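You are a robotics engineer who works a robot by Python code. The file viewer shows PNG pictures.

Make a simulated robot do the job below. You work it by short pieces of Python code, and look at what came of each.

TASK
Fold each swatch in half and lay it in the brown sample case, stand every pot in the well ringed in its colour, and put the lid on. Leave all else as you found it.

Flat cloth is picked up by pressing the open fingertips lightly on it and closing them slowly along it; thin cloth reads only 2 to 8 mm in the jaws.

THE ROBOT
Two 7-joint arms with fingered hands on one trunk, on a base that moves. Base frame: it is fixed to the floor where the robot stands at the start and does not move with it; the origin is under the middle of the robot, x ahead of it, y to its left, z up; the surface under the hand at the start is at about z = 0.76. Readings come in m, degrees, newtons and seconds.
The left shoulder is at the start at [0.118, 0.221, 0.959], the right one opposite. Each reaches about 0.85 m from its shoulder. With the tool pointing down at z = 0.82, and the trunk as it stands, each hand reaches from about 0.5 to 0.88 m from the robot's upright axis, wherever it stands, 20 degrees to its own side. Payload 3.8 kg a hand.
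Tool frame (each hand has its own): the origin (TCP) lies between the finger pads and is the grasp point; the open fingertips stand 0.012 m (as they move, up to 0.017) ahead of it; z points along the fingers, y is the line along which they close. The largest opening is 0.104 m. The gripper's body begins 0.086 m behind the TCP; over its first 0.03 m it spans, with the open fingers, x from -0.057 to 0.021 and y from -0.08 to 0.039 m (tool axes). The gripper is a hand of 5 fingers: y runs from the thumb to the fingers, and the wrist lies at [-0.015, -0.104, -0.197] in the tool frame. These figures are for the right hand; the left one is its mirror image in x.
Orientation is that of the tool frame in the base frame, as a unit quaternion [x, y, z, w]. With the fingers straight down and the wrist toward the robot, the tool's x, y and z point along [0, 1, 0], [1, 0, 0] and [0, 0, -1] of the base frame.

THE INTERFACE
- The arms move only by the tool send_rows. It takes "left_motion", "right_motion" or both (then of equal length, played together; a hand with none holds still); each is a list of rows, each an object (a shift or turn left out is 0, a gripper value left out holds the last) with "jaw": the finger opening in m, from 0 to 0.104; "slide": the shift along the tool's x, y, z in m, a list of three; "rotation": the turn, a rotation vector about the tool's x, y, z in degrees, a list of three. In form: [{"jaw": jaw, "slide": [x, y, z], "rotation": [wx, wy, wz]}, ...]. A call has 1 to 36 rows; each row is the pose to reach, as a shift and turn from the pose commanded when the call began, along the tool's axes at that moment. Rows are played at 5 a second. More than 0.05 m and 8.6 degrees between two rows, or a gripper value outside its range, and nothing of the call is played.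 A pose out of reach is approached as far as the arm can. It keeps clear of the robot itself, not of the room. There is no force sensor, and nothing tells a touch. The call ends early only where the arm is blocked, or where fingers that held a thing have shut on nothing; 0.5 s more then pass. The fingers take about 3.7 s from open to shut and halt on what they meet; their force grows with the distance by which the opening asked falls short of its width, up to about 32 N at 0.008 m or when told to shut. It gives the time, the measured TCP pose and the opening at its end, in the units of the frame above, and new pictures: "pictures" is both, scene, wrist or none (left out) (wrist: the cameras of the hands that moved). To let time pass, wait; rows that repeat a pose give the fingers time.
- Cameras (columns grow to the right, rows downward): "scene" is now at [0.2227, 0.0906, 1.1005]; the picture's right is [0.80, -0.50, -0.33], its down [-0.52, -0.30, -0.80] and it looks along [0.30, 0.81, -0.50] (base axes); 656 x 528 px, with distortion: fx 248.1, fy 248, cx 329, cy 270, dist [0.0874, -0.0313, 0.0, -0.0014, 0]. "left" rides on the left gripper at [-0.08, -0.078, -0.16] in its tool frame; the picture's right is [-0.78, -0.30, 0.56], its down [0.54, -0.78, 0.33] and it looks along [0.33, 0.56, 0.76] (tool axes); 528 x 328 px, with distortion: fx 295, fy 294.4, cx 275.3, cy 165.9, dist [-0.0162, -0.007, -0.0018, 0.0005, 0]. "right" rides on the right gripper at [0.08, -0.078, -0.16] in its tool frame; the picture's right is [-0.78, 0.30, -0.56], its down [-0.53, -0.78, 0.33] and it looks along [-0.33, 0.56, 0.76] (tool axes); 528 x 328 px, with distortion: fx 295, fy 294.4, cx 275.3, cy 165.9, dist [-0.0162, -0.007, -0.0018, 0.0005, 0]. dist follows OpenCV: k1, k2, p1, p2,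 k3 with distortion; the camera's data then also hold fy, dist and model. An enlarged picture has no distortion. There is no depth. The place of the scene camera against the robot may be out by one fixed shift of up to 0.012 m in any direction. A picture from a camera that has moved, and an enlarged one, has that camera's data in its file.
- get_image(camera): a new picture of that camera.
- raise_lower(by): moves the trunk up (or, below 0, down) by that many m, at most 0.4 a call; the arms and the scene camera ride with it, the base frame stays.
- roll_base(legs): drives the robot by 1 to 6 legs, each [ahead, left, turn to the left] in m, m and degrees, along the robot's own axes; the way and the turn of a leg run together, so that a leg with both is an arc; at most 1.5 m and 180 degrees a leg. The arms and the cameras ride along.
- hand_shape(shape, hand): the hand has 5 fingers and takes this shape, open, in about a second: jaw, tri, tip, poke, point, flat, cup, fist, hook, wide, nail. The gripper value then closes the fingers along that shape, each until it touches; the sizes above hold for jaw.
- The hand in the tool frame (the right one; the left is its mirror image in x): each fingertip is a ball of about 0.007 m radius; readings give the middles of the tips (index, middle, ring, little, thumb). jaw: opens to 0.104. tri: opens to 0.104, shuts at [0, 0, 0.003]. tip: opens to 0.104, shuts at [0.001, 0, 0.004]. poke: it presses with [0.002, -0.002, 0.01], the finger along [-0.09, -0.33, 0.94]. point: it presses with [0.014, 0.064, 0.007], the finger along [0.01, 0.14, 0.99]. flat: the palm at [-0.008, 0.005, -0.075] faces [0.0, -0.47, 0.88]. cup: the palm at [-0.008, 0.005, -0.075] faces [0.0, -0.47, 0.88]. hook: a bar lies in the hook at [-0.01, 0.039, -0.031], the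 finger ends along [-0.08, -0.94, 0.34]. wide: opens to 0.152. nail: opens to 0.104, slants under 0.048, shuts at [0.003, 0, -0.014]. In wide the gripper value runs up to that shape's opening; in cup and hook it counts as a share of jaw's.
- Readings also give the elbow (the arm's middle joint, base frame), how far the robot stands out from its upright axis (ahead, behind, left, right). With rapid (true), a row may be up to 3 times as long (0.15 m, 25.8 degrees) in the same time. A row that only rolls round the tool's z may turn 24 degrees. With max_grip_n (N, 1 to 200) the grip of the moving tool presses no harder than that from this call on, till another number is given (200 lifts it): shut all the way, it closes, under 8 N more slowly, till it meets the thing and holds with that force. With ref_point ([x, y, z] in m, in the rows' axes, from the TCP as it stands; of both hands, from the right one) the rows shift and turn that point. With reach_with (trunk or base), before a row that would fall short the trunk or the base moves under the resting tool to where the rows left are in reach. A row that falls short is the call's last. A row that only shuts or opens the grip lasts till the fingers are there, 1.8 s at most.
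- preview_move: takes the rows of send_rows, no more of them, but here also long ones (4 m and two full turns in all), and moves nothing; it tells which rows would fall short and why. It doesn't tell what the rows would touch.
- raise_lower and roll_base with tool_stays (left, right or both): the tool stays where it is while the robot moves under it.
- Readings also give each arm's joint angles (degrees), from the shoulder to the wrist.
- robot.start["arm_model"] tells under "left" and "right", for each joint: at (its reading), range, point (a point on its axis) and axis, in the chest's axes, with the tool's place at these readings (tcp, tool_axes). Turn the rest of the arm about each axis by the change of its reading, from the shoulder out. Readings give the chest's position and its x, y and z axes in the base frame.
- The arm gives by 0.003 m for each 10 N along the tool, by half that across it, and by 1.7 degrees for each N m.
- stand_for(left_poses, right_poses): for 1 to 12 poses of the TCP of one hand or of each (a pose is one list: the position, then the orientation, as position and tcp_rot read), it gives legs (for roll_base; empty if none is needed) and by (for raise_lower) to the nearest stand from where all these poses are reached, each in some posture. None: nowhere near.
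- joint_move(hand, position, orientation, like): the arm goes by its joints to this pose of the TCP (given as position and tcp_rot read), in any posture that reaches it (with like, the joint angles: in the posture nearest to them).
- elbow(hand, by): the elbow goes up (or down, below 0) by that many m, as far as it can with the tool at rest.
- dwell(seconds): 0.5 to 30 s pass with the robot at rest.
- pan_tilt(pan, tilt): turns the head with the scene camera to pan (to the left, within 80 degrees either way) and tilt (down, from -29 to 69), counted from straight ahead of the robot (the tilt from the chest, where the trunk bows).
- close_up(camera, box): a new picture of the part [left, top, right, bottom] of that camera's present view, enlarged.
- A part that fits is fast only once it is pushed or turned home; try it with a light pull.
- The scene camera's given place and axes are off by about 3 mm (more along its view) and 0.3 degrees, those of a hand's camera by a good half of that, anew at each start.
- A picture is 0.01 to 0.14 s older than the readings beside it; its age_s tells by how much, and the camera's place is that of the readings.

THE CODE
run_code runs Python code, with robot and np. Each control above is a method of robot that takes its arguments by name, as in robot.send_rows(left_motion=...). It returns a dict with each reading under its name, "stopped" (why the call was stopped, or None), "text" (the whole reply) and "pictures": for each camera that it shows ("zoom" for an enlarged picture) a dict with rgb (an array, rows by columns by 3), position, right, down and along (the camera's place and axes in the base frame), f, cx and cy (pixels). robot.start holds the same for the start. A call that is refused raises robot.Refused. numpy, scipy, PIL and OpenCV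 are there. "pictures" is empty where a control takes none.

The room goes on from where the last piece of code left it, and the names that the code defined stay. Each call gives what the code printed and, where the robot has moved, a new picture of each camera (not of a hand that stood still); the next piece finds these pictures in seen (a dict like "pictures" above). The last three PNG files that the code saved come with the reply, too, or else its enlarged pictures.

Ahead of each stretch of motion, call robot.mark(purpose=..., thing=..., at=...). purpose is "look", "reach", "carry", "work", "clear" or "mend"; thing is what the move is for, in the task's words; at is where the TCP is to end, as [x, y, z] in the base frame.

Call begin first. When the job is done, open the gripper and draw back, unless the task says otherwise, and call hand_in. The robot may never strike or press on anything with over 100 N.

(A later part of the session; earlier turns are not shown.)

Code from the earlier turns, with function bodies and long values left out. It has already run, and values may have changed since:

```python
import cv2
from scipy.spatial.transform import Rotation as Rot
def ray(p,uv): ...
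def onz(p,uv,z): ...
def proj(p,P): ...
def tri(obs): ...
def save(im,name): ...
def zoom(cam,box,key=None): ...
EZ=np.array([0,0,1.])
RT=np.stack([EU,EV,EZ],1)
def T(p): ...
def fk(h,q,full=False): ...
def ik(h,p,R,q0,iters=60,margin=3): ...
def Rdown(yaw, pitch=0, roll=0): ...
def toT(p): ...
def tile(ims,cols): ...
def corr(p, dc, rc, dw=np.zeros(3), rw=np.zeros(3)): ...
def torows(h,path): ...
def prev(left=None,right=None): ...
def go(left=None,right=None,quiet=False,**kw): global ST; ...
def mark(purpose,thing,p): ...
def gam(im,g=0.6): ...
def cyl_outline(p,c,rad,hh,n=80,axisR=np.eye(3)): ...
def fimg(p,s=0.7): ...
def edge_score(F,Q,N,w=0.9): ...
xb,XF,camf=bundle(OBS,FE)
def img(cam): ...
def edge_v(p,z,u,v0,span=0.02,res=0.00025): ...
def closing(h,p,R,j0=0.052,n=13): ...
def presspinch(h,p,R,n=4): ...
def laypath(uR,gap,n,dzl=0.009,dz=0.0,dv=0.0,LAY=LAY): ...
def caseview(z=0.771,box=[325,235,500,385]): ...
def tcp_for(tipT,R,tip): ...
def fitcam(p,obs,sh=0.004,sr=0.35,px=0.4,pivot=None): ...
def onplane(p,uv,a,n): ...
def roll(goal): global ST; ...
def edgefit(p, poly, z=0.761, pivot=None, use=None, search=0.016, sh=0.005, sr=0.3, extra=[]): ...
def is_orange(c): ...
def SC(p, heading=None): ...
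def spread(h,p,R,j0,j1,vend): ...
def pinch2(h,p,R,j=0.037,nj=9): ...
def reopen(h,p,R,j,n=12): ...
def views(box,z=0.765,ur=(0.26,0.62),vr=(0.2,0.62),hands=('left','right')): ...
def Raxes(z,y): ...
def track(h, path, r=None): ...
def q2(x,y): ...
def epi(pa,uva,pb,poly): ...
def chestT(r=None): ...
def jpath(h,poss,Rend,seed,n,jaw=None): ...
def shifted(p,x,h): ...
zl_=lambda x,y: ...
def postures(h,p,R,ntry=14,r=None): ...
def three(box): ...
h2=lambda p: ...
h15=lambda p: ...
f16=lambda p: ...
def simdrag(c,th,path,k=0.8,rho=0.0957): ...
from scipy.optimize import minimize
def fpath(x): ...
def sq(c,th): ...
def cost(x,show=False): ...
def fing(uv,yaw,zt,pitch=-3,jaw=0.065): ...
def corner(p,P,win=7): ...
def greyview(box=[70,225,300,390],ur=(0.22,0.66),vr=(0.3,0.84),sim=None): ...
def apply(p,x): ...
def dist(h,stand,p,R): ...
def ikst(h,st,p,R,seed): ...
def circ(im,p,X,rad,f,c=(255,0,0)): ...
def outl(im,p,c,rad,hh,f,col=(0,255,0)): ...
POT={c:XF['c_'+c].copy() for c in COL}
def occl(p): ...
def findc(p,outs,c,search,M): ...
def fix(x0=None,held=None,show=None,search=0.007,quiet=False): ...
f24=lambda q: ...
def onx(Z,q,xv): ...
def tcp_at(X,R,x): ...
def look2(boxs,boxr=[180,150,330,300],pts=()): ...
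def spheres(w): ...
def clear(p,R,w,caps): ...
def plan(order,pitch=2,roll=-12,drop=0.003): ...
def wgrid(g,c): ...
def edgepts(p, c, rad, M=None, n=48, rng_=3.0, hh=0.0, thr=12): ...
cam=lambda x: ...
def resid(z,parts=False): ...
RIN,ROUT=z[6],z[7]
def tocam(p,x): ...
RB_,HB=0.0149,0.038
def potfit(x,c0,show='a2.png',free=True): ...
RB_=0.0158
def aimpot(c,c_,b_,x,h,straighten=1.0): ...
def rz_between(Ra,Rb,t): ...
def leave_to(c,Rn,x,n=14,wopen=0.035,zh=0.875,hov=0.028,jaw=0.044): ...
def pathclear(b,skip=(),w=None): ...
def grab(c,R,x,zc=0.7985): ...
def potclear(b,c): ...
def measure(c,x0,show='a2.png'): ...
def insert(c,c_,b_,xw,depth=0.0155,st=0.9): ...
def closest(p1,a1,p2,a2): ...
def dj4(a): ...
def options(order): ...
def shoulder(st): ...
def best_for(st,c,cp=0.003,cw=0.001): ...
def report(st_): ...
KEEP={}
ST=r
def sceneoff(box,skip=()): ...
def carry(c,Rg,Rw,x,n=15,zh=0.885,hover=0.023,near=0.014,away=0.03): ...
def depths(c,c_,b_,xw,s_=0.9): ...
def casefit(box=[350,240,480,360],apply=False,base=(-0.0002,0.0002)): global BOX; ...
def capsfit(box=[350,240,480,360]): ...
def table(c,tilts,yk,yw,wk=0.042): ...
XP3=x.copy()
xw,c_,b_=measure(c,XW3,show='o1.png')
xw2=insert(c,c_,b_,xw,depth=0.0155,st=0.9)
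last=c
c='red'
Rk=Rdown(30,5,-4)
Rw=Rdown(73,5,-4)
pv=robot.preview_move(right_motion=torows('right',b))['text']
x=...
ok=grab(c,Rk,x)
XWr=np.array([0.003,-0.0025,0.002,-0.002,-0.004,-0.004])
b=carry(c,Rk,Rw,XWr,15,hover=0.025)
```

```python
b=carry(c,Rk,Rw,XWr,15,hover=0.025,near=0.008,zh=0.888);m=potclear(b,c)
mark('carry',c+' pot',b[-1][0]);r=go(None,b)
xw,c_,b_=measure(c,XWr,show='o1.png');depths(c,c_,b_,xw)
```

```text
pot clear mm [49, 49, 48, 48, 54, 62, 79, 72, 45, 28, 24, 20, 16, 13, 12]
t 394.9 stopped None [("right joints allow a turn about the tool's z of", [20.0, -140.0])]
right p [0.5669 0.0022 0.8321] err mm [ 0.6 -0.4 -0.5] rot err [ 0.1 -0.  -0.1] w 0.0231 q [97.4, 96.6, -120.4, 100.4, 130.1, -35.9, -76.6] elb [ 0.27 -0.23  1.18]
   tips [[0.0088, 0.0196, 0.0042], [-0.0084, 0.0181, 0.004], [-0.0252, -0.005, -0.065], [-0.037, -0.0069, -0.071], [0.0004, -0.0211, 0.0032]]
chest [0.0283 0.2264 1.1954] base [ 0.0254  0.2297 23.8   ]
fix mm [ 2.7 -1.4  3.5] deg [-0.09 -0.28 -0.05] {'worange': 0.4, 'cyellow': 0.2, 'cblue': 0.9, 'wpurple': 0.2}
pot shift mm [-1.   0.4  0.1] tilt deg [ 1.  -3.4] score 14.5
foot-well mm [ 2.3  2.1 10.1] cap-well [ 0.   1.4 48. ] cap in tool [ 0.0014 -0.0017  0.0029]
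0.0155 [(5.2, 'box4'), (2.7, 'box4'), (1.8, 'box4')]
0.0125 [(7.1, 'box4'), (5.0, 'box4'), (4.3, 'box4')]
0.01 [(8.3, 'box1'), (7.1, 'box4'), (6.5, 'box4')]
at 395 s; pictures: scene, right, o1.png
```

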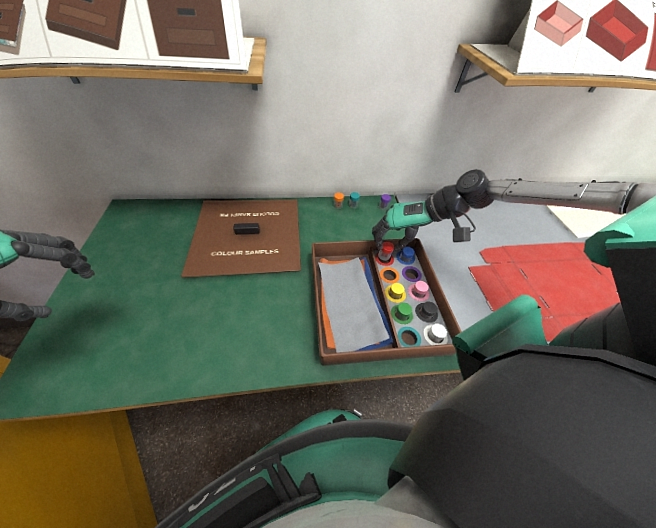

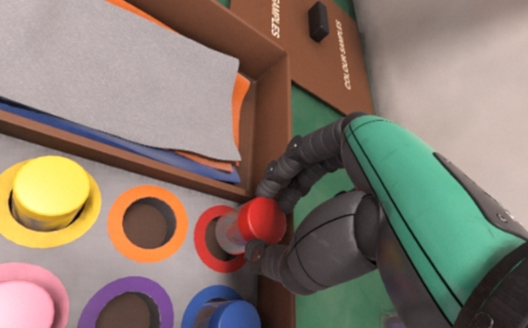

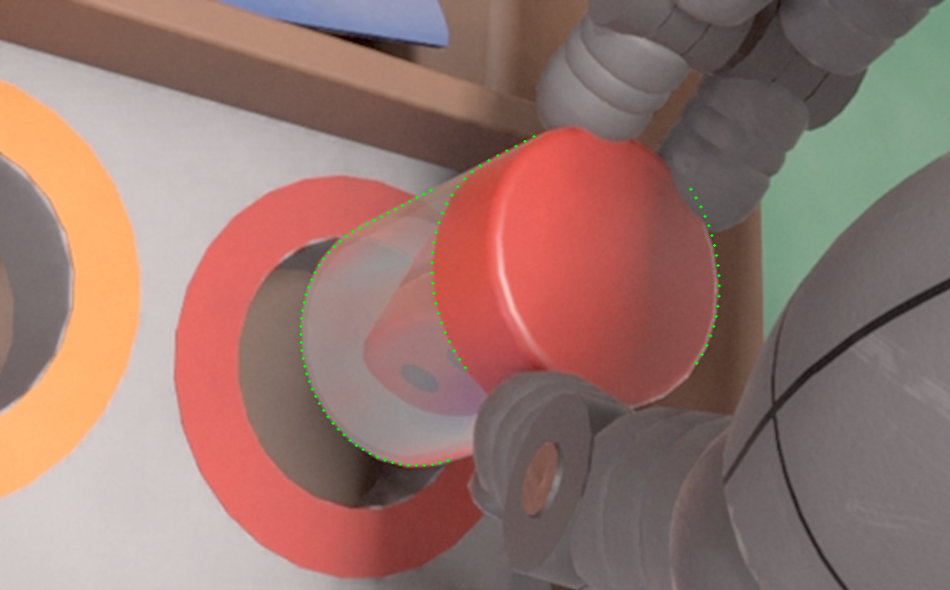

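```python
def cross(c,c_,b_,xw,show='o1.png'):
    q=proj(SC(img('scene')),c_)[0];P=SC(zoom('scene',[q[0]-55,q[1]-40,q[0]+55,q[1]+48]))
    M=np.zeros(P['rgb'].shape[:2],np.uint8);f=findc(P,[cyl_outline(P,c_,0.0157,0.0112)],c_,0.004,M)
    d=ray(P,f[0])[0];e=c_-P['position'];e=e-d*(e@d);print('scene ray misses cap by mm',(-e*1000).round(1),'score',round(f[1],1))
    Z=tocam(zoom('right',[165,160,325,290]),xw);im=cv2.resize(gam(Z['rgb'],0.6),None,fx=1.5,fy=1.5,interpolation=cv2.INTER_CUBIC)
    outl(im,Z,XF['w_'+c],RIN,0,1.5);outl(im,Z,XF['w_'+c],ROUT,0,1.5)
    cc=np.array(proj(P,c_)[0],int);im2=cv2.resize(gam(P['rgb'],0.7),None,fx=3,fy=3,interpolation=cv2.INTER_CUBIC);outl(im2,P,c_,0.0157,0.0112,3);outl(im2,P,b_,0.0158,0.0,3)
    im2=im2[max(cc[1]*3-200,0):cc[1]*3+292,max(cc[0]*3-250,0):cc[0]*3+250]
    save(tile([im,im2],2),show);return -e
e=cross(c,c_,b_,xw)
```

```text
scene ray misses cap by mm [-0.4  1.7 -1.1] score 5.6
at 395 s; pictures: o1.png
```

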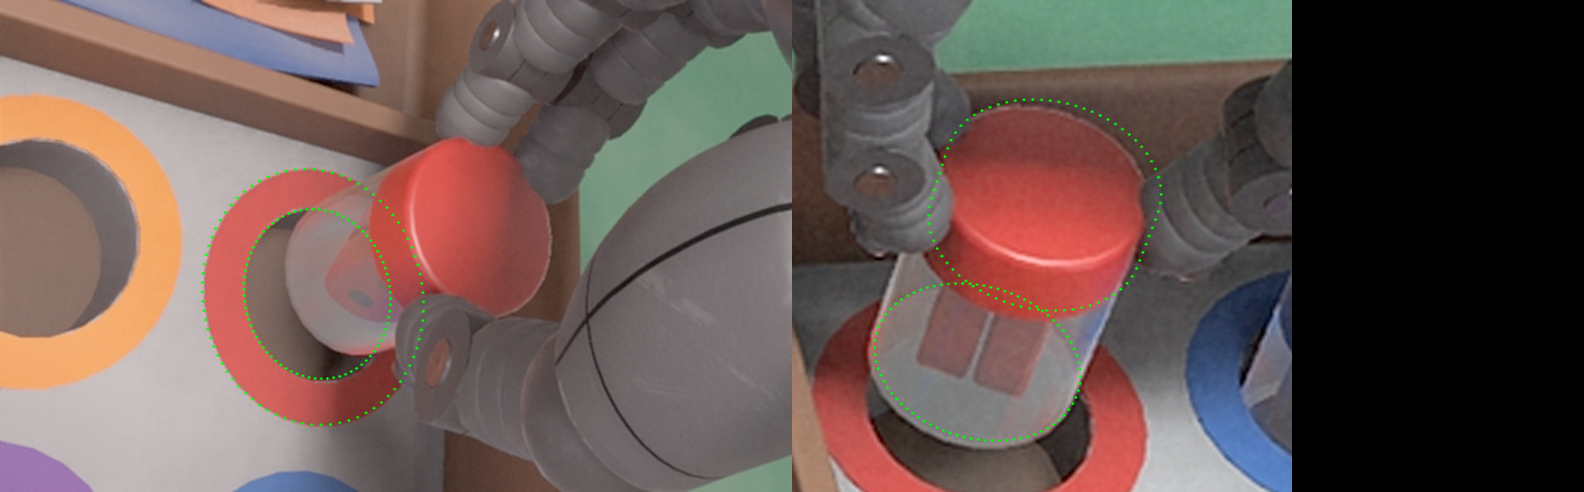

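```python
def potfit2(c,x,c0,b0,show='o1.png'):
    Z=tocam(zoom('right',[185,175,305,275]),x);F=fimg(Z,1.2);raw=tocam(img('right'),x)
    q=proj(SC(img('scene')),c0)[0];P=SC(zoom('scene',[q[0]-55,q[1]-40,q[0]+55,q[1]+48]));P=corr(P,np.zeros(3),np.zeros(3),np.array([0.0002,-0.0002,0]));FP=fimg(P,0.8)
    ax0=(c0-b0)/np.linalg.norm(c0-b0);rv0=np.cross(EZ,ax0);SCL=np.array([0.001,0.001,0.001,0.02,0.02])
    def model(s,Z):
        s=s*SCL;A=Rot.from_rotvec(rv0+[s[3],s[4],0]).as_matrix();cc=c0+s[:3];b=cc-A[:,2]*HB
        Q1,N1=cyl_outline(Z,cc,0.0157,0.0112,90,A);Q2,N2=cyl_outline(Z,(cc+b)/2,RB_,HB,140,A)
        qc,qb=proj(Z,cc)[0],proj(Z,b)[0];ax=(qb-qc)/np.linalg.norm(qb-qc);k2=(Q2-qc)@ax>0.55*np.linalg.norm(qb-qc)
        return Q1,N1,Q2[k2],N2[k2],cc,b
    def vis(Q):
        q=proj(raw,Z['position']+ray(Z,Q)*0.2);return ~((q[:,1]>238)&(q[:,0]>241))&~((q[:,1]<206)&(q[:,0]>255))
    def sc(s):
        Q1,N1,Q2,N2,_,_=model(s,Z);v1,v2=vis(Q1),vis(Q2);a=edge_score(F,Q1[v1],N1[v1],1.6)+edge_score(F,Q2[v2],N2[v2],1.6)
        Q1,N1,Q2,N2,_,_=model(s,P);return -(a+0.7*(edge_score(FP,Q1,N1,1.2)+edge_score(FP,Q2,N2,1.2)))
    d=c0-Z['position'];d/=np.linalg.norm(d);best=None
    for t in (-2,-1,0,1,2,3):
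        s1=np.r_[d*t,0,0];o=minimize(sc,s1,method='Nelder-Mead',options=dict(xatol=0.03,fatol=1e-3,initial_simplex=s1+np.r_[np.zeros((1,5)),np.eye(5)*0.5]))
        if best is None or o.fun<best.fun: best=o
    ims=[]
    for C_,k in ((Z,1.5),(P,3)):
        Q1,N1,Q2,N2,cc,b=model(best.x,C_);im=cv2.resize(gam(C_['rgb'],0.6),None,fx=k,fy=k,interpolation=cv2.INTER_CUBIC)
        for q in np.r_[Q1,Q2]*k+(k-1)/2: cv2.circle(im,(int(q[0]*16),int(q[1]*16)),14,(0,255,0),-1,cv2.LINE_AA,4)
        if k==3: m=(proj(P,cc)[0]*3).astype(int);im=im[max(m[1]-200,0):m[1]+292,max(m[0]-250,0):m[0]+250]
        ims.append(im)
    save(tile(ims,2),show);ax=(cc-b)/HB
    print('shift',best.x[:3].round(1),'tilt',np.degrees(np.cross(EZ,ax))[:2].round(1),'score',round(-best.fun,1),'foot-well',((b-XF['w_'+c])*1000).round(1),'cap-well',((cc-XF['w_'+c])*1000).round(1))
    return cc,b
c2,b2=potfit2(c,xw,c_,b_)
```

```text
shift [ 1.   0.8 -1.6] tilt [ 0.2 -2.9] score 24.5 foot-well [3.  2.4 8.4] cap-well [ 1.1  2.3 46.4]
at 395 s; pictures: o1.png
```

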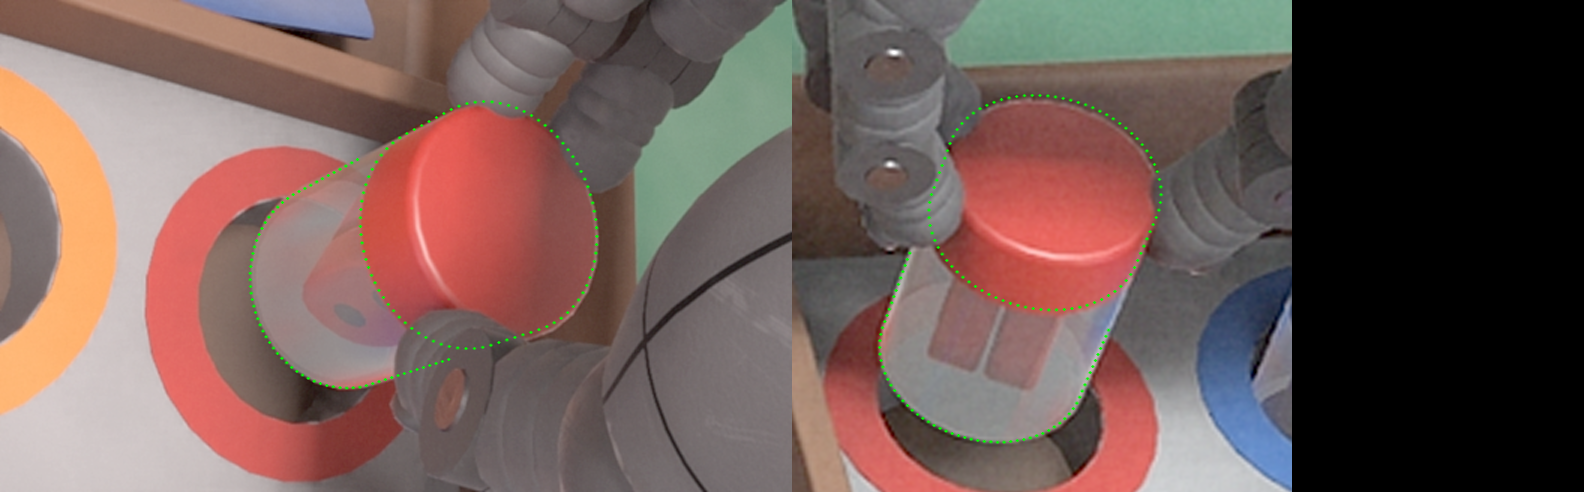

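```python
xw2=insert(c,c2,b2,xw,depth=0.0135,st=0.9)
POT[c]=np.r_[XF['w_'+c][:2],0.8045];last=c
c='orange';Rk=Rdown(28,7,-6);Rw=Rdown(30,7,-6)
b=leave_to(c,Rk,XP3,n=14,wopen=0.034,jaw=0.042);pathclear(b);track('right',b[1:]);prev(None,b)
```

```text
clear mm [16, 15, 14, (11, 'box4'), (7, 'box4')]
open (np.float64(0.005355713330305682), 'box4')
stopped None err [ 1.  -0.3 -0.6] 0.0231 [[0.0088, 0.0196, 0.0042], [-0.0084, 0.0181, 0.004], [0.0004, -0.0211, 0.0032]] q [95.5, 92.9, -122.3, 96.4, 135.2, -35.5, -80.0]
fix mm [ 2.6 -1.3  3.9] deg [-0.06 -0.36 -0.05] {'worange': 0.3, 'cyellow': 0.1, 'wpurple': 0.1}
pot shift mm [-2.2 -0.7  1.8] tilt deg [-1.9  3.6] score 11.5
cap-well [-2.  -1.9 28.2]
clear mm [(0, 'red'), (1, 'red'), (11, 'red'), 19, 29, 33, 43, 60, 81, 74, 60, 42, 28, 18, (10, 'box5')]
   right 3 [  98.   92. -116.   97.  124.  -37.  -61.] elb [ 0.29 -0.22  1.18] wr [ 0.57 -0.1   1.05] 0.0001
   right 7 [ 100.   75. -117.   84.  109.  -26.  -27.] elb [ 0.36 -0.17  1.19] wr [ 0.63 -0.03  1.06] 0.0002
   right 11 [  97.   54. -123.   62.  100.  -19.    2.] elb [ 0.42 -0.08  1.18] wr [0.7  0.03 1.04] 0.0001
   right 13 [  90.   47. -120.   51.  105.  -17.   -2.] elb [ 0.43 -0.05  1.16] wr [0.71 0.04 1.01] 0.0001
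every row is in reach
right fingertips at the last pose, as now bent (base frame): [[0.801, 0.276, 0.824], [0.811, 0.262, 0.826], [0.793, 0.234, 0.893], [0.799, 0.224, 0.899], [0.776, 0.243, 0.821]]
at 396 s; pictures: scene, right, a2.png
```

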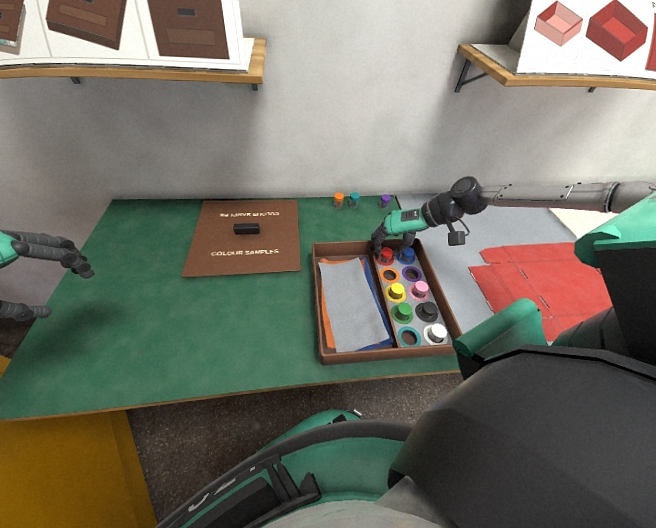

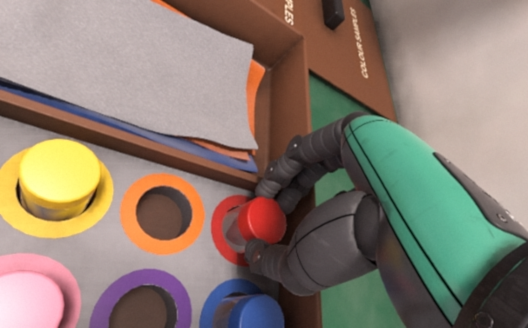

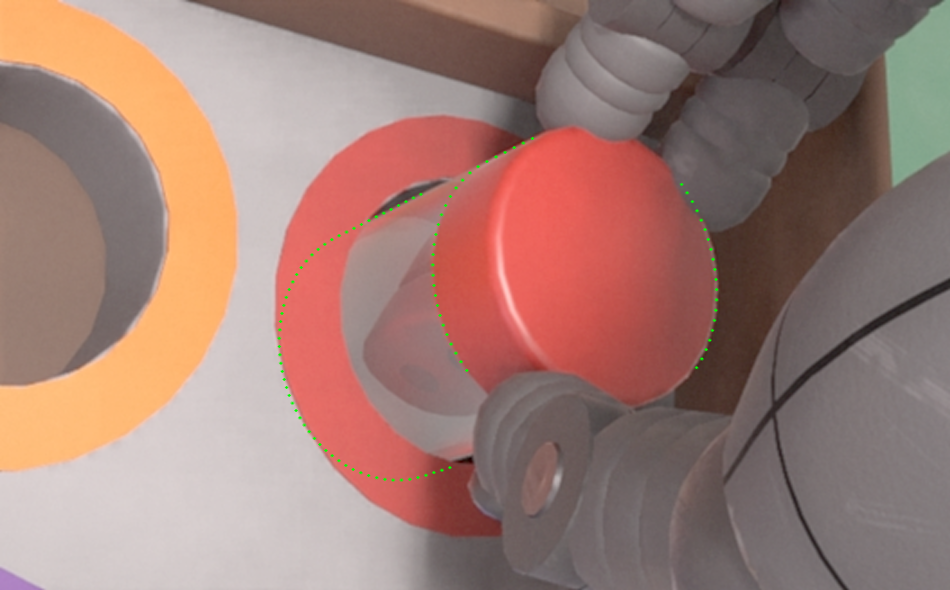

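```python
mark('clear',last+' pot',b[0][0]);r=go(None,b[:1],quiet=True);print(r['stopped'],r['right_gripper_width'])
mark('reach',c+' pot',b[-1][0]);r=go(None,b[1:])
x,P=fix(XP3,show='o1.png');s=casefit();capsfit()
Z=zoom('scene',[295,150,405,238]);save(gam(Z['rgb'],0.7),'o2.png')
```

```text
None 0.0329
t 401.0 stopped None [("right joints allow a turn about the tool's z of", [0.0, 0.0])]
right p [0.8267 0.095  0.8262] err mm [-0.1 -0.1 -0.7] rot err [0.2 0.4 0. ] w 0.0393 q [88.8, 47.3, -117.5, 50.2, 103.9, -18.5, -2.3] elb [ 0.43 -0.05  1.15]
   tips [[0.0086, 0.0278, 0.0039], [-0.0076, 0.0281, 0.004], [-0.0259, -0.0079, -0.0557], [-0.0373, -0.0073, -0.062], [-0.0008, -0.029, 0.0024]]
chest [0.0279 0.2265 1.1958] base [ 0.0254  0.2297 23.8   ]
fix mm [2.5 0.6 3.3] deg [ 0.22 -0.02 -0.16] {'corange': 0.0}
case shift mm [-0.1 -0.2] deg -0.01 {'red': 0.1, 'orange': 0.1, 'yellow': 0.3, 'green': 0.2, 'teal': 0.1, 'blue': 0.1, 'purple': 0.1, 'pink': 0.4, 'black': 0.2, 'white': 0.2}
{'red': [1.0, 0.1], 'yellow': [-0.8, 0.8], 'green': [1.1, -0.3], 'blue': [1.2, -0.8], 'pink': [1.0, 0.1], 'black': [-0.6, 0.5], 'white': [0.8, 1.4]}
at 401 s; pictures: scene, right, o1.png, o2.png
```

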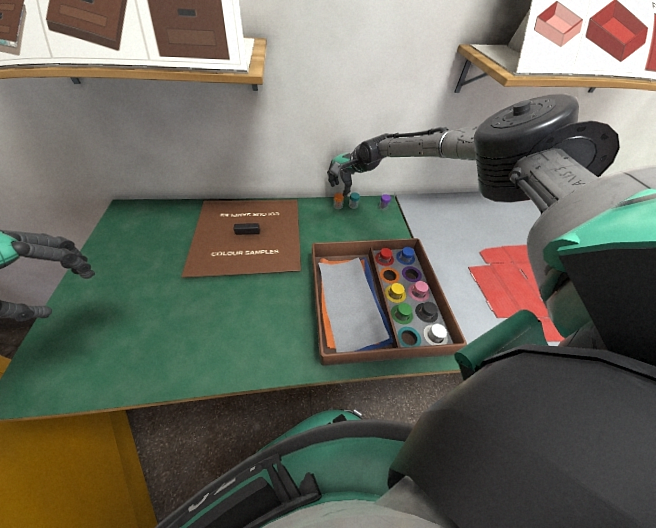

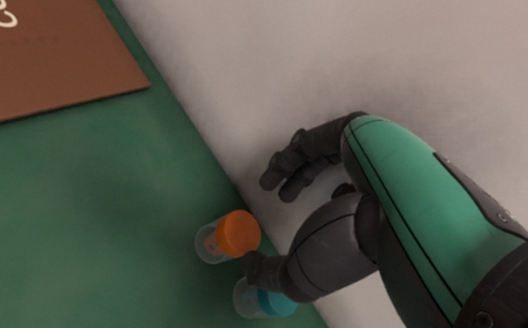

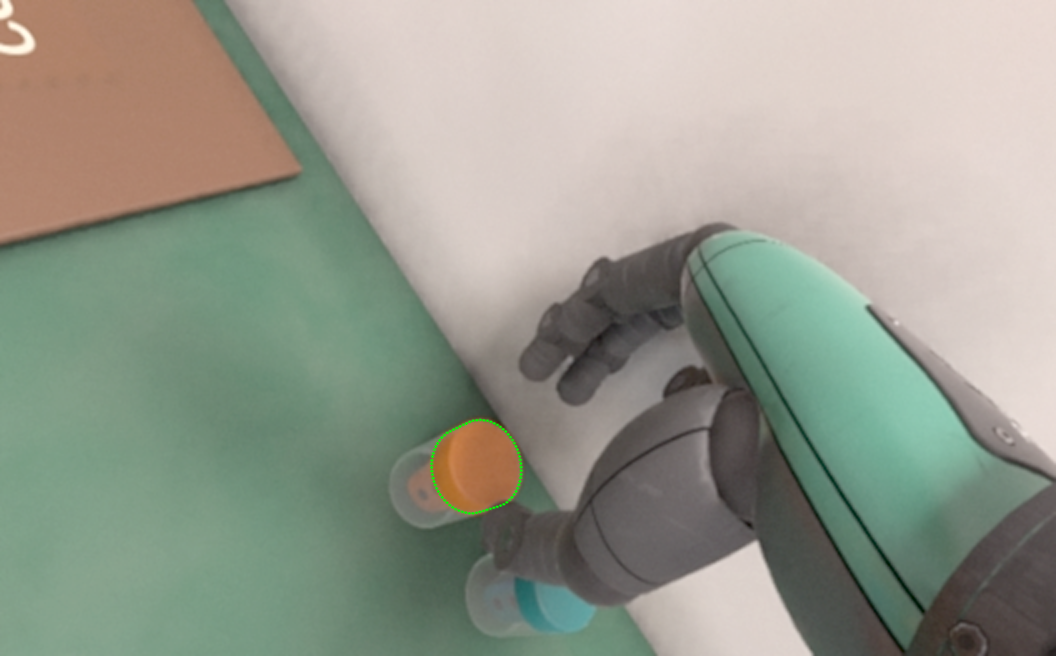

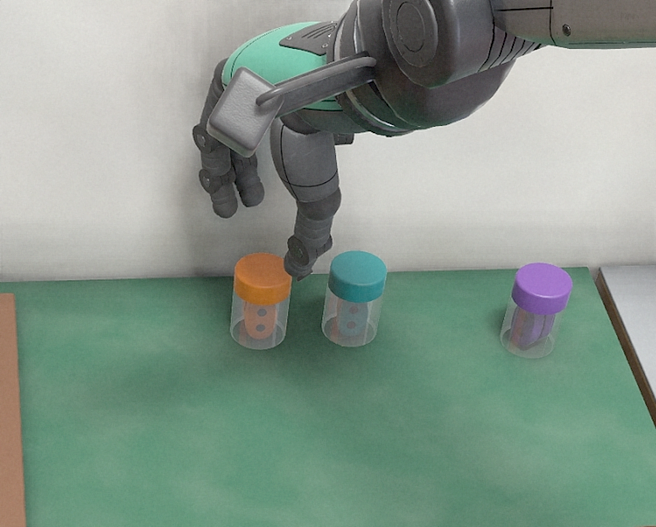

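```python
ok=grab(c,Rk,x);print(ok)
XWo=np.array([0.0035,-0.003,0.0015,-0.002,-0.004,-0.004])
b=carry(c,Rk,Rw,XWo,15,hover=0.025);pathclear(b,skip=(c,));potclear(b,c);track('right',b);prev(None,b)
```

```text
clear mm [(10, 'box5'), (11, 'box5'), (11, 'box5')]
grip None 0.0237 [[0.0093, 0.0197, 0.0036], [-0.0077, 0.0188, 0.0041], [-0.0012, -0.0214, 0.0029]] err [ 0.2  0.2 -0.3]
True
clear mm [(11, 'box5'), (11, 'box5'), 15, 29, 52, 80, 90, 68, 56, 56, 57, 60, 56, 39, 23]
pot clear mm [22, 22, 21, 28, 42, 59, 84, 52, 29, 25, 25, 27, 25, 17, 12]
   right 3 [ 103.   57. -127.   70.   86.  -20.   18.] elb [ 0.41 -0.1   1.2 ] wr [0.68 0.03 1.06] 0.0002
   right 7 [ 116.   87. -131.  107.   53.  -32.   36.] elb [ 0.31 -0.21  1.19] wr [ 0.55 -0.01  1.07] 0.0001
   right 11 [ 112.  117. -129.  132.   44.  -38.   26.] elb [ 0.17 -0.25  1.14] wr [ 0.42 -0.05  1.06] 0.0
   right 14 [ 113.  120. -138.  131.   34.  -32.   29.] elb [ 0.15 -0.25  1.13] wr [ 0.4  -0.06  1.02] 0.0001
every row is in reach
right fingertips at the last pose, as now bent (base frame): [[0.508, 0.122, 0.83], [0.519, 0.109, 0.832], [0.501, 0.079, 0.894], [0.507, 0.071, 0.901], [0.485, 0.088, 0.828]]
at 404 s; pictures: scene, right
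```

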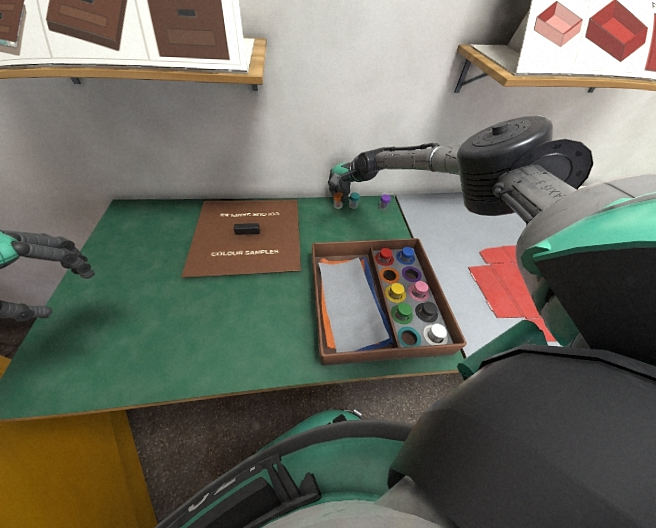

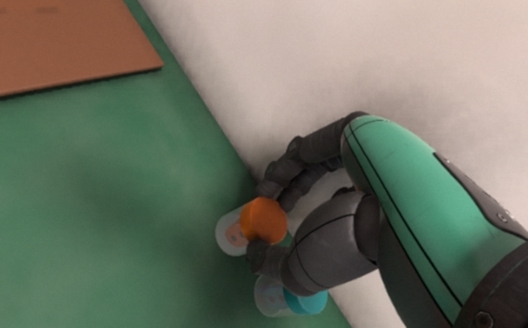

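```python
mark('carry',c+' pot',b[-1][0]);r=go(None,b)
xw,c_,b_=measure(c,XWo,show=None);c2,b2=potfit2(c,xw,c_,b_);depths(c,c2,b2,xw)
```

```text
t 407.0 stopped None [("right joints allow a turn about the tool's z of", [120.0, -10.0])]
right p [0.5097 0.002  0.8327] err mm [ 0.2 -0.4 -0.4] rot err [-0.1  0.5 -0. ] w 0.0235 q [102.6, 115.3, -131.2, 130.5, 30.1, -29.1, 38.2] elb [ 0.17 -0.25  1.16]
   tips [[0.0093, 0.0197, 0.0036], [-0.0077, 0.0188, 0.0041], [-0.0259, -0.0054, -0.0658], [-0.0371, -0.0059, -0.0703], [-0.0012, -0.0214, 0.0029]]
chest [0.0278 0.2263 1.1957] base [ 0.0254  0.2297 23.8   ]
fix mm [ 3.5 -3.2  1.7] deg [-0.11 -0.24 -0.24] {'cyellow': 0.0, 'cteal': 0.0}
pot shift mm [ 1.3  0.  -0.4] tilt deg [-3.2 -2.5] score 16.2
foot-well mm [ 3.9 -2.4  8.4] cap-well [ 2.3 -0.3 46.3] cap in tool [-0.0003 -0.0007  0.0036]
shift [-0.1  0.   0. ] tilt [-3.2 -2.7] score 28.3 foot-well [ 3.9 -2.4  8.4] cap-well [ 2.1 -0.3 46.3]
0.0155 [(8.6, 'yellow'), (7.7, 'yellow'), (7.1, 'yellow')]
0.0125 [(10.6, 'yellow'), (9.1, 'yellow'), (8.5, 'yellow')]
0.01 [(11.9, 'yellow'), (10.5, 'yellow'), (9.9, 'yellow')]
at 407 s; pictures: scene, right, o1.png
```

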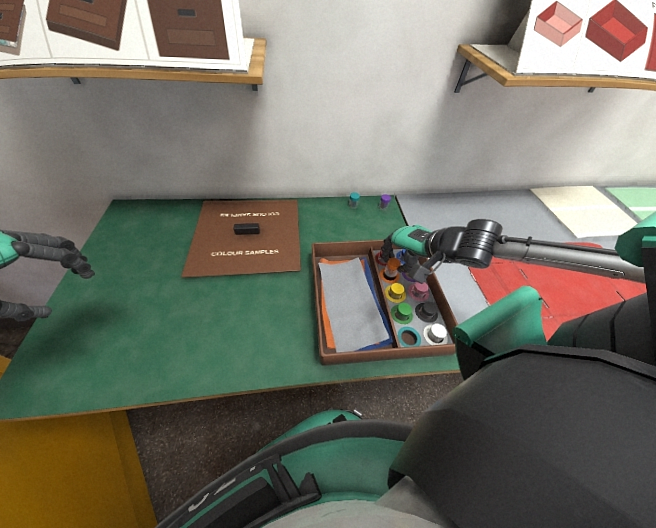

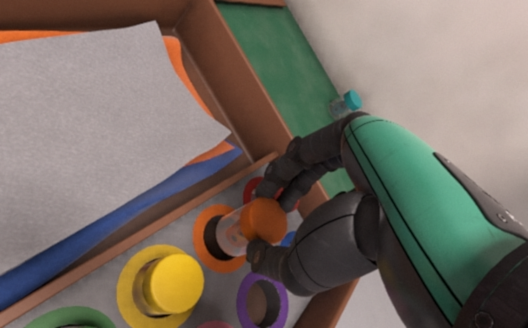

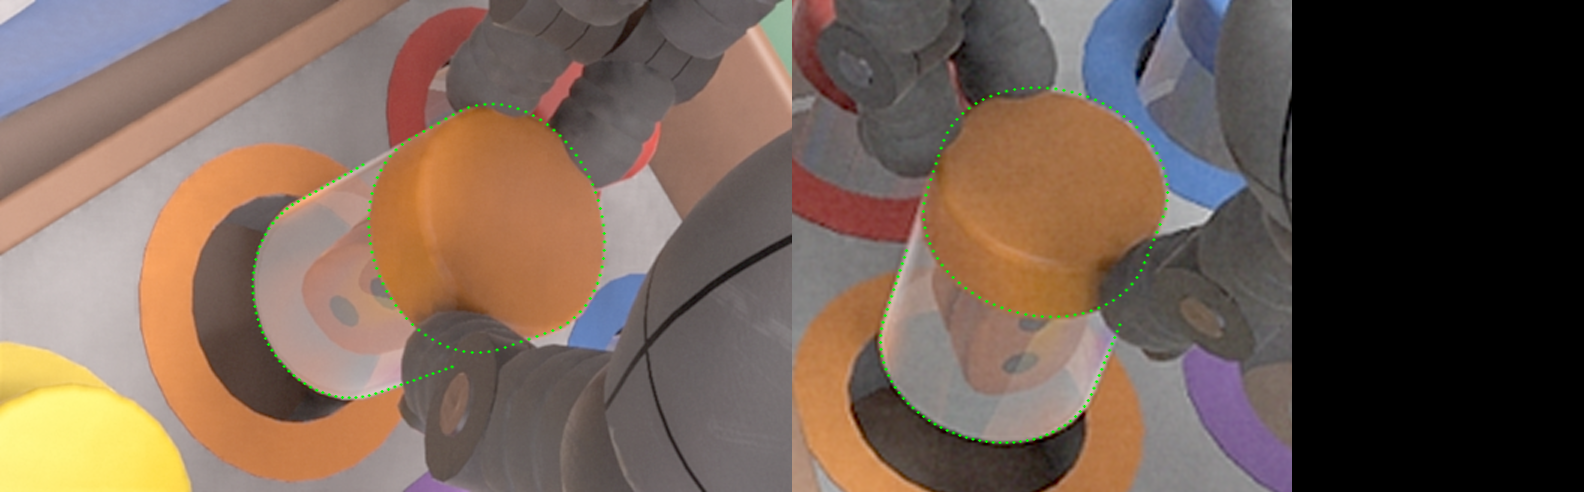

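```python
xw2=insert(c,c2,b2,xw,depth=0.0155,st=0.9)
POT[c]=np.r_[XF['w_'+c][:2],0.8045];last=c
c='purple';table(c,[(0,0),(3,0),(3,-4),(6,0),(6,-6)],list(range(-10,61,10)),list(range(-30,41,5)))
Rk=Rdown(20,4,-4);Rw=Rdown(22,4,-4)
b=leave_to(c,Rk,XP3,n=15,zh=0.868);pathclear(b);track('right',b[1:]);prev(None,b)
```

```text
clear mm [19, 17, 15, (10, 'yellow'), (6, 'yellow')]
open (np.float64(0.006875677654384897), 'yellow')
stopped None err [-0.2 -0.4  0.1] 0.0218 [[0.0093, 0.0197, 0.0036], [-0.0086, 0.0188, 0.0029], [0.0003, -0.0208, 0.0024]] q [100.0, 111.9, -132.6, 126.2, 29.1, -23.0, 43.1]
fix mm [ 3.9 -2.7  1.9] deg [-0.11 -0.25 -0.25] {'cyellow': 0.0, 'cteal': 0.0}
pot shift mm [-0.1  0.3  0.5] tilt deg [2.2 0.4] score 10.2
cap-well [-1.4  1.  24.1]
purple [-10, 0, 10, 20, 30, 40, 50, 60] [-30, -25, -20, -15, -10, -5, 0, 5, 10, 15, 20, 25, 30, 35, 40]
   (0, 0)   14  15  14  15  14  10   7   6  |    0   2   4   6   5   5   5   5   5   6   6   6   5   3   1
   (3, 0)   16  17  16  17  16  12   9   7  |    1   3   5   4   4   3   3   3   4   5   6   7   4   2   0
  (3, -4)   16  17  17  17  18  14  11  10  |    2   4   6   5   4   3   3   3   4   4   6   7   5   3   0
   (6, 0)   19  20  18  19  18  14  10   9  |    2   3   4   3   2   1   1   2   2   3   5   6   3   0  -2
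  (6, -6)   18  19  19  20  21  17  14  13  |    3   5   5   4   2   2   1   1   2   3   4   6   5   2  -1
clear mm [(0, 'orange'), (1, 'orange'), (10, 'orange'), 20, 29, 32, 34, 35, 38, 53, 69, 54, 47, 40, 28, 17]
   right 3 [  93.  109. -116.  123.   48.  -27.   32.] elb [ 0.21 -0.25  1.18] wr [ 0.45 -0.07  1.04] 0.0001
   right 7 [  94.   93. -111.  100.   69.  -27.   19.] elb [ 0.29 -0.22  1.18] wr [ 0.56 -0.08  1.06] 0.0002
   right 11 [  91.   73. -110.   68.   97.  -25.   -4.] elb [ 0.37 -0.16  1.17] wr [ 0.66 -0.1   1.05] 0.0001
   right 14 [  81.   61. -104.   47.  115.  -26.  -22.] elb [ 0.4  -0.11  1.14] wr [ 0.7  -0.1   1.02] 0.0001
every row is in reach
right fingertips at the last pose, as now bent (base frame): [[0.821, 0.118, 0.823], [0.83, 0.104, 0.825], [0.812, 0.079, 0.894], [0.816, 0.068, 0.899], [0.791, 0.09, 0.822]]
at 409 s; pictures: scene, right, a2.png
```

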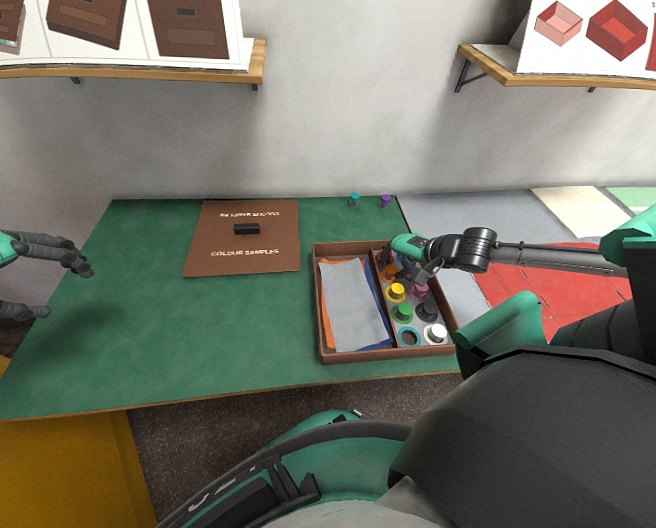

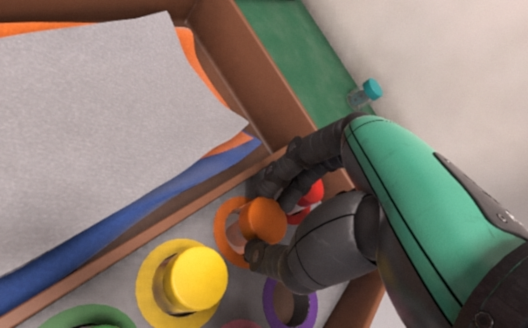

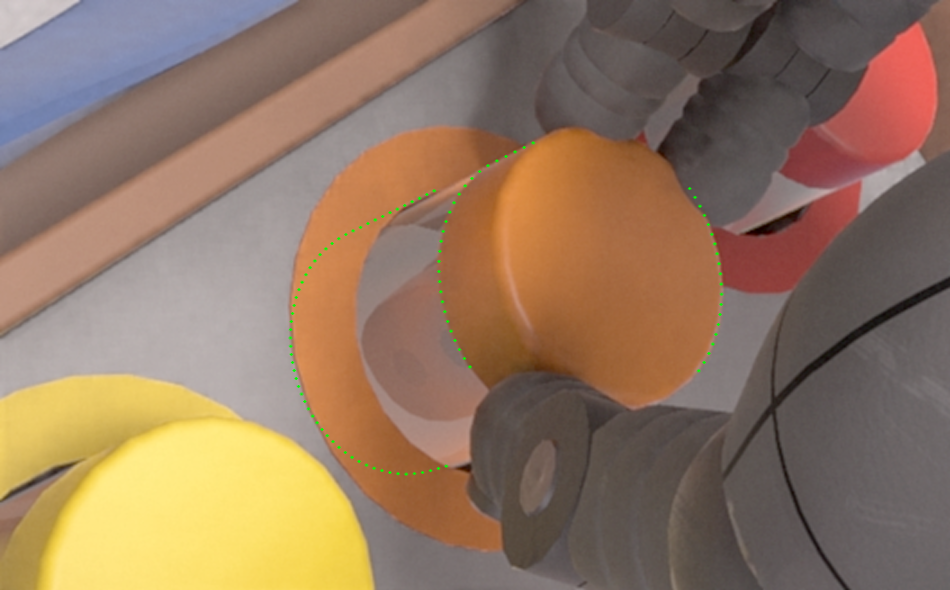

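```python
Rw=Rdown(23,4,-4)
mark('clear',last+' pot',b[0][0]);r=go(None,b[:1],quiet=True);print(r['stopped'],r['right_gripper_width'])
mark('reach',c+' pot',b[-1][0]);r=go(None,b[1:])
x,P=fix(XP3,show='o1.png');s=casefit();capsfit()
S=SC(img('scene'));print('shelf corner',tri([(S,(505,86)),(KEEP['scene'],(567,94))]))
```

```text
None 0.036
t 413.7 stopped None [("right joints allow a turn about the tool's z of", [0.0, 0.0])]
right p [ 0.8127 -0.0615  0.8268] err mm [ 0.1 -0.3  0. ] rot err [ 0.  -0.1  0.3] w 0.044 q [79.6, 61.0, -101.3, 46.4, 114.0, -26.1, -22.5] elb [ 0.4  -0.11  1.14]
   tips [[0.0093, 0.0284, 0.0036], [-0.0081, 0.029, 0.0037], [-0.0247, -0.007, -0.0552], [-0.0362, -0.0082, -0.0623], [0.0002, -0.0294, 0.0036]]
chest [0.0276 0.2263 1.1957] base [ 0.0254  0.2297 23.8   ]
fix mm [2.1 0.2 3.3] deg [ 0.28 -0.02 -0.25] {'cteal': 0.1, 'cpurple': 0.1}
case shift mm [-0. -0.] deg -0.01 {'red': 0.1, 'orange': 0.2, 'yellow': 0.3, 'green': 0.1, 'teal': 0.1, 'blue': 0.1, 'purple': 0.2, 'pink': 0.4, 'black': 0.1, 'white': 0.2}
{'red': [1.2, 0.7], 'orange': [0.0, 0.9], 'yellow': [-0.8, 0.9], 'green': [1.1, -0.2], 'blue': [1.2, -1.0], 'pink': [1.1, 0.3], 'black': [-0.5, 0.8], 'white': [0.9, 1.5]}
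shelf corner (array([ 0.628 , -0.1364,  1.1589]), [0.0014, 0.0014])
at 414 s; pictures: scene, right, o1.png
```

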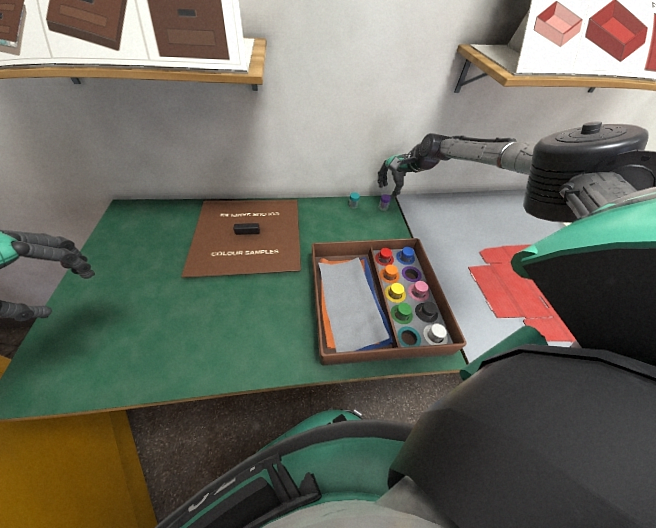

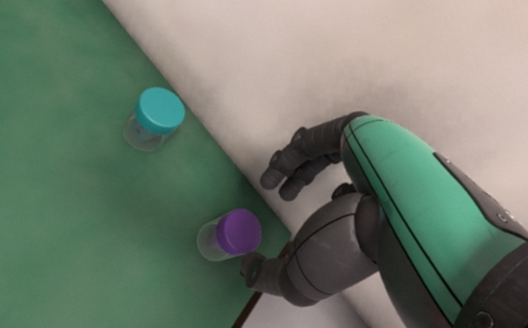

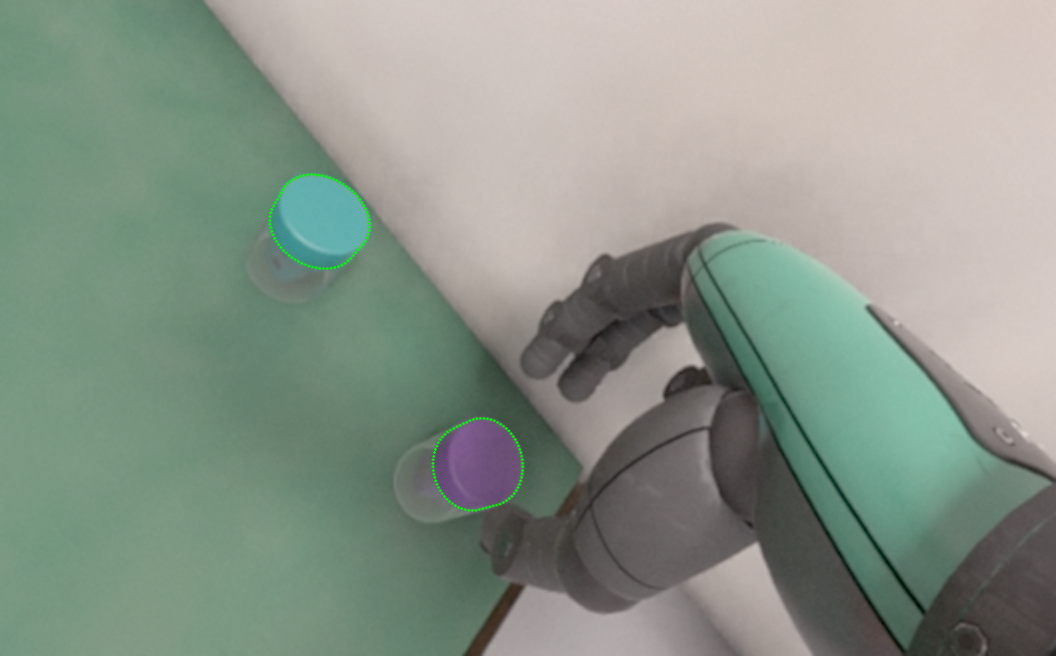

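```python
d=ray(S,(458.5,52))[0];Xb=S['position']+d*(0.882-S['position'][0])/d[0];Xf=onz(S,(505,86),Xb[2])[0];print(Xb,Xf)
def shelfclear(b):
    q=np.radians(ST['right_joint angles']);C=T(ST['chest position']);Rc=RT.T@np.array(ST['chest axes']).T;out=[]
    for p,R,j in b:
        q,e=ik('right',Rc.T@(p-C),Rc.T@R,q);pts=fk('right',q,True)[2];E,Wr=C+Rc@pts[3],C+Rc@pts[5]
        X=E+(Wr-E)*np.linspace(0,1,30)[:,None]
        out.append(round(1000*np.linalg.norm(np.c_[np.maximum(Xf[0]-X[:,0],0),np.maximum(X[:,1]-Xf[1],0),np.maximum(np.maximum(Xf[2]-X[:,2],X[:,2]-Xf[2]-0.3),0)],axis=1).min()))
    print('forearm axis to shelf mm',out)
ok=grab(c,Rk,x);print(ok)
XWp=np.array([0.003,-0.003,0.0015,-0.002,-0.004,-0.004])
b=carry(c,Rk,Rw,XWp,15,hover=0.025,zh=0.88);pathclear(b,skip=(c,));potclear(b,c);shelfclear(b);track('right',b);prev(None,b)
```

```text
[ 0.882  -0.1663  1.1469] [ 0.671  -0.1683  1.1469]
clear mm [20, 20, 20]
grip None 0.0263 [[0.0085, 0.0189, 0.004], [-0.0092, 0.0181, 0.0038], [0.0002, -0.0209, 0.0023]] err [ 0.2 -0.  -0.8]
True
clear mm [25, 25, 28, 42, 64, 91, 82, 62, 52, 51, 51, 49, 44, 31, 21]
pot clear mm [49, 49, 52, 66, 87, 102, 76, 46, 23, 21, 20, 22, 20, 19, 20]
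forearm axis to shelf mm [135, 121, 107, 101, 105, 114, 132, 156, 184, 216, 244, 266, 280, 292, 303]
   right 3 [  90.   72. -108.   65.   98.  -28.   -5.] elb [ 0.37 -0.16  1.17] wr [ 0.67 -0.1   1.06] 0.0003
   right 7 [  96.   97. -110.  102.   70.  -32.   17.] elb [ 0.27 -0.23  1.18] wr [ 0.55 -0.1   1.07] 0.0
   right 11 [  93.  118. -113.  126.   54.  -31.   25.] elb [ 0.16 -0.25  1.18] wr [ 0.43 -0.1   1.06] 0.0
   right 14 [  96.  120. -123.  126.   43.  -27.   31.] elb [ 0.15 -0.25  1.18] wr [ 0.4  -0.11  1.02] 0.0001
every row is in reach
right fingertips at the last pose, as now bent (base frame): [[0.524, 0.061, 0.83], [0.532, 0.047, 0.831], [0.515, 0.02, 0.894], [0.52, 0.011, 0.9], [0.495, 0.032, 0.829]]
at 416 s; pictures: scene, right
```

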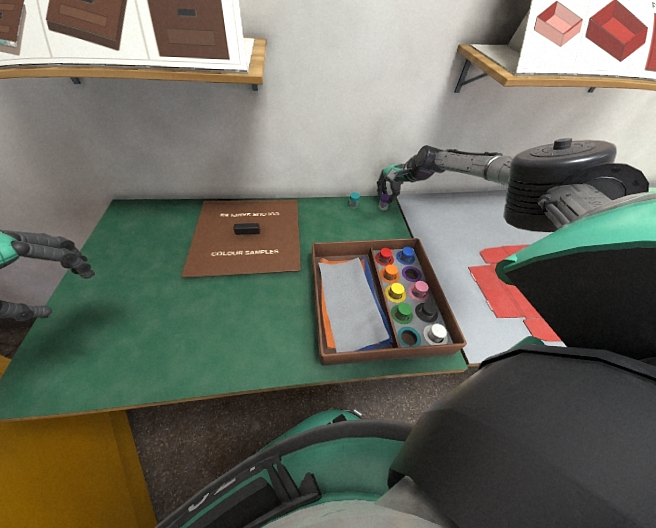

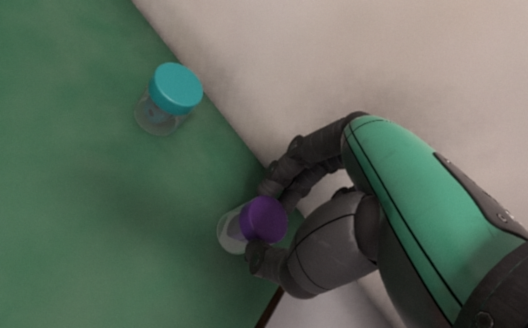

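```python
mark('carry',c+' pot',b[-1][0]);r=go(None,b)
xw,c_,b_=measure(c,XWp,show=None);c2,b2=potfit2(c,xw,c_,b_);depths(c,c2,b2,xw)
```

```text
t 419.9 stopped None [("right joints allow a turn about the tool's z of", [130.0, -10.0])]
right p [ 0.5105 -0.0576  0.8326] err mm [ 0.1  0.3 -0.4] rot err [ 0.1  0.2 -0.1] w 0.0249 q [97.4, 119.9, -124.3, 126.2, 43.8, -27.4, 29.5] elb [ 0.15 -0.25  1.17]
   tips [[0.0085, 0.0189, 0.004], [-0.0077, 0.0173, 0.0043], [-0.0247, -0.0036, -0.0664], [-0.0371, -0.0059, -0.0699], [0.0006, -0.0213, 0.0032]]
chest [0.0277 0.2264 1.1966] base [ 0.0254  0.2297 23.8   ]
fix mm [ 3.2 -2.8  1.2] deg [-0.23 -0.32 -0.23] {'cred': 0.2, 'corange': 0.2, 'cyellow': 0.4, 'cteal': 0.2, 'cpink': 0.3}
pot shift mm [-0.2  0.9  1.8] tilt deg [-1.8 -1.2] score 15.5
foot-well mm [ 1.8  0.4 10. ] cap-well [ 0.9  1.6 48. ] cap in tool [ 0.0011 -0.0015  0.0012]
shift [-0.3  0.2  0.5] tilt [-2.  -1.6] score 27.6 foot-well [ 1.7  0.5 10.5] cap-well [ 0.6  1.8 48.4]
0.0155 [(6.4, 'pink'), (5.2, 'pink'), (4.6, 'pink')]
0.0125 [(7.8, 'box2'), (6.7, 'pink'), (6.0, 'pink')]
0.01 [(8.6, 'box2'), (7.7, 'box2'), (7.3, 'box2')]
at 420 s; pictures: scene, right, o1.png
```

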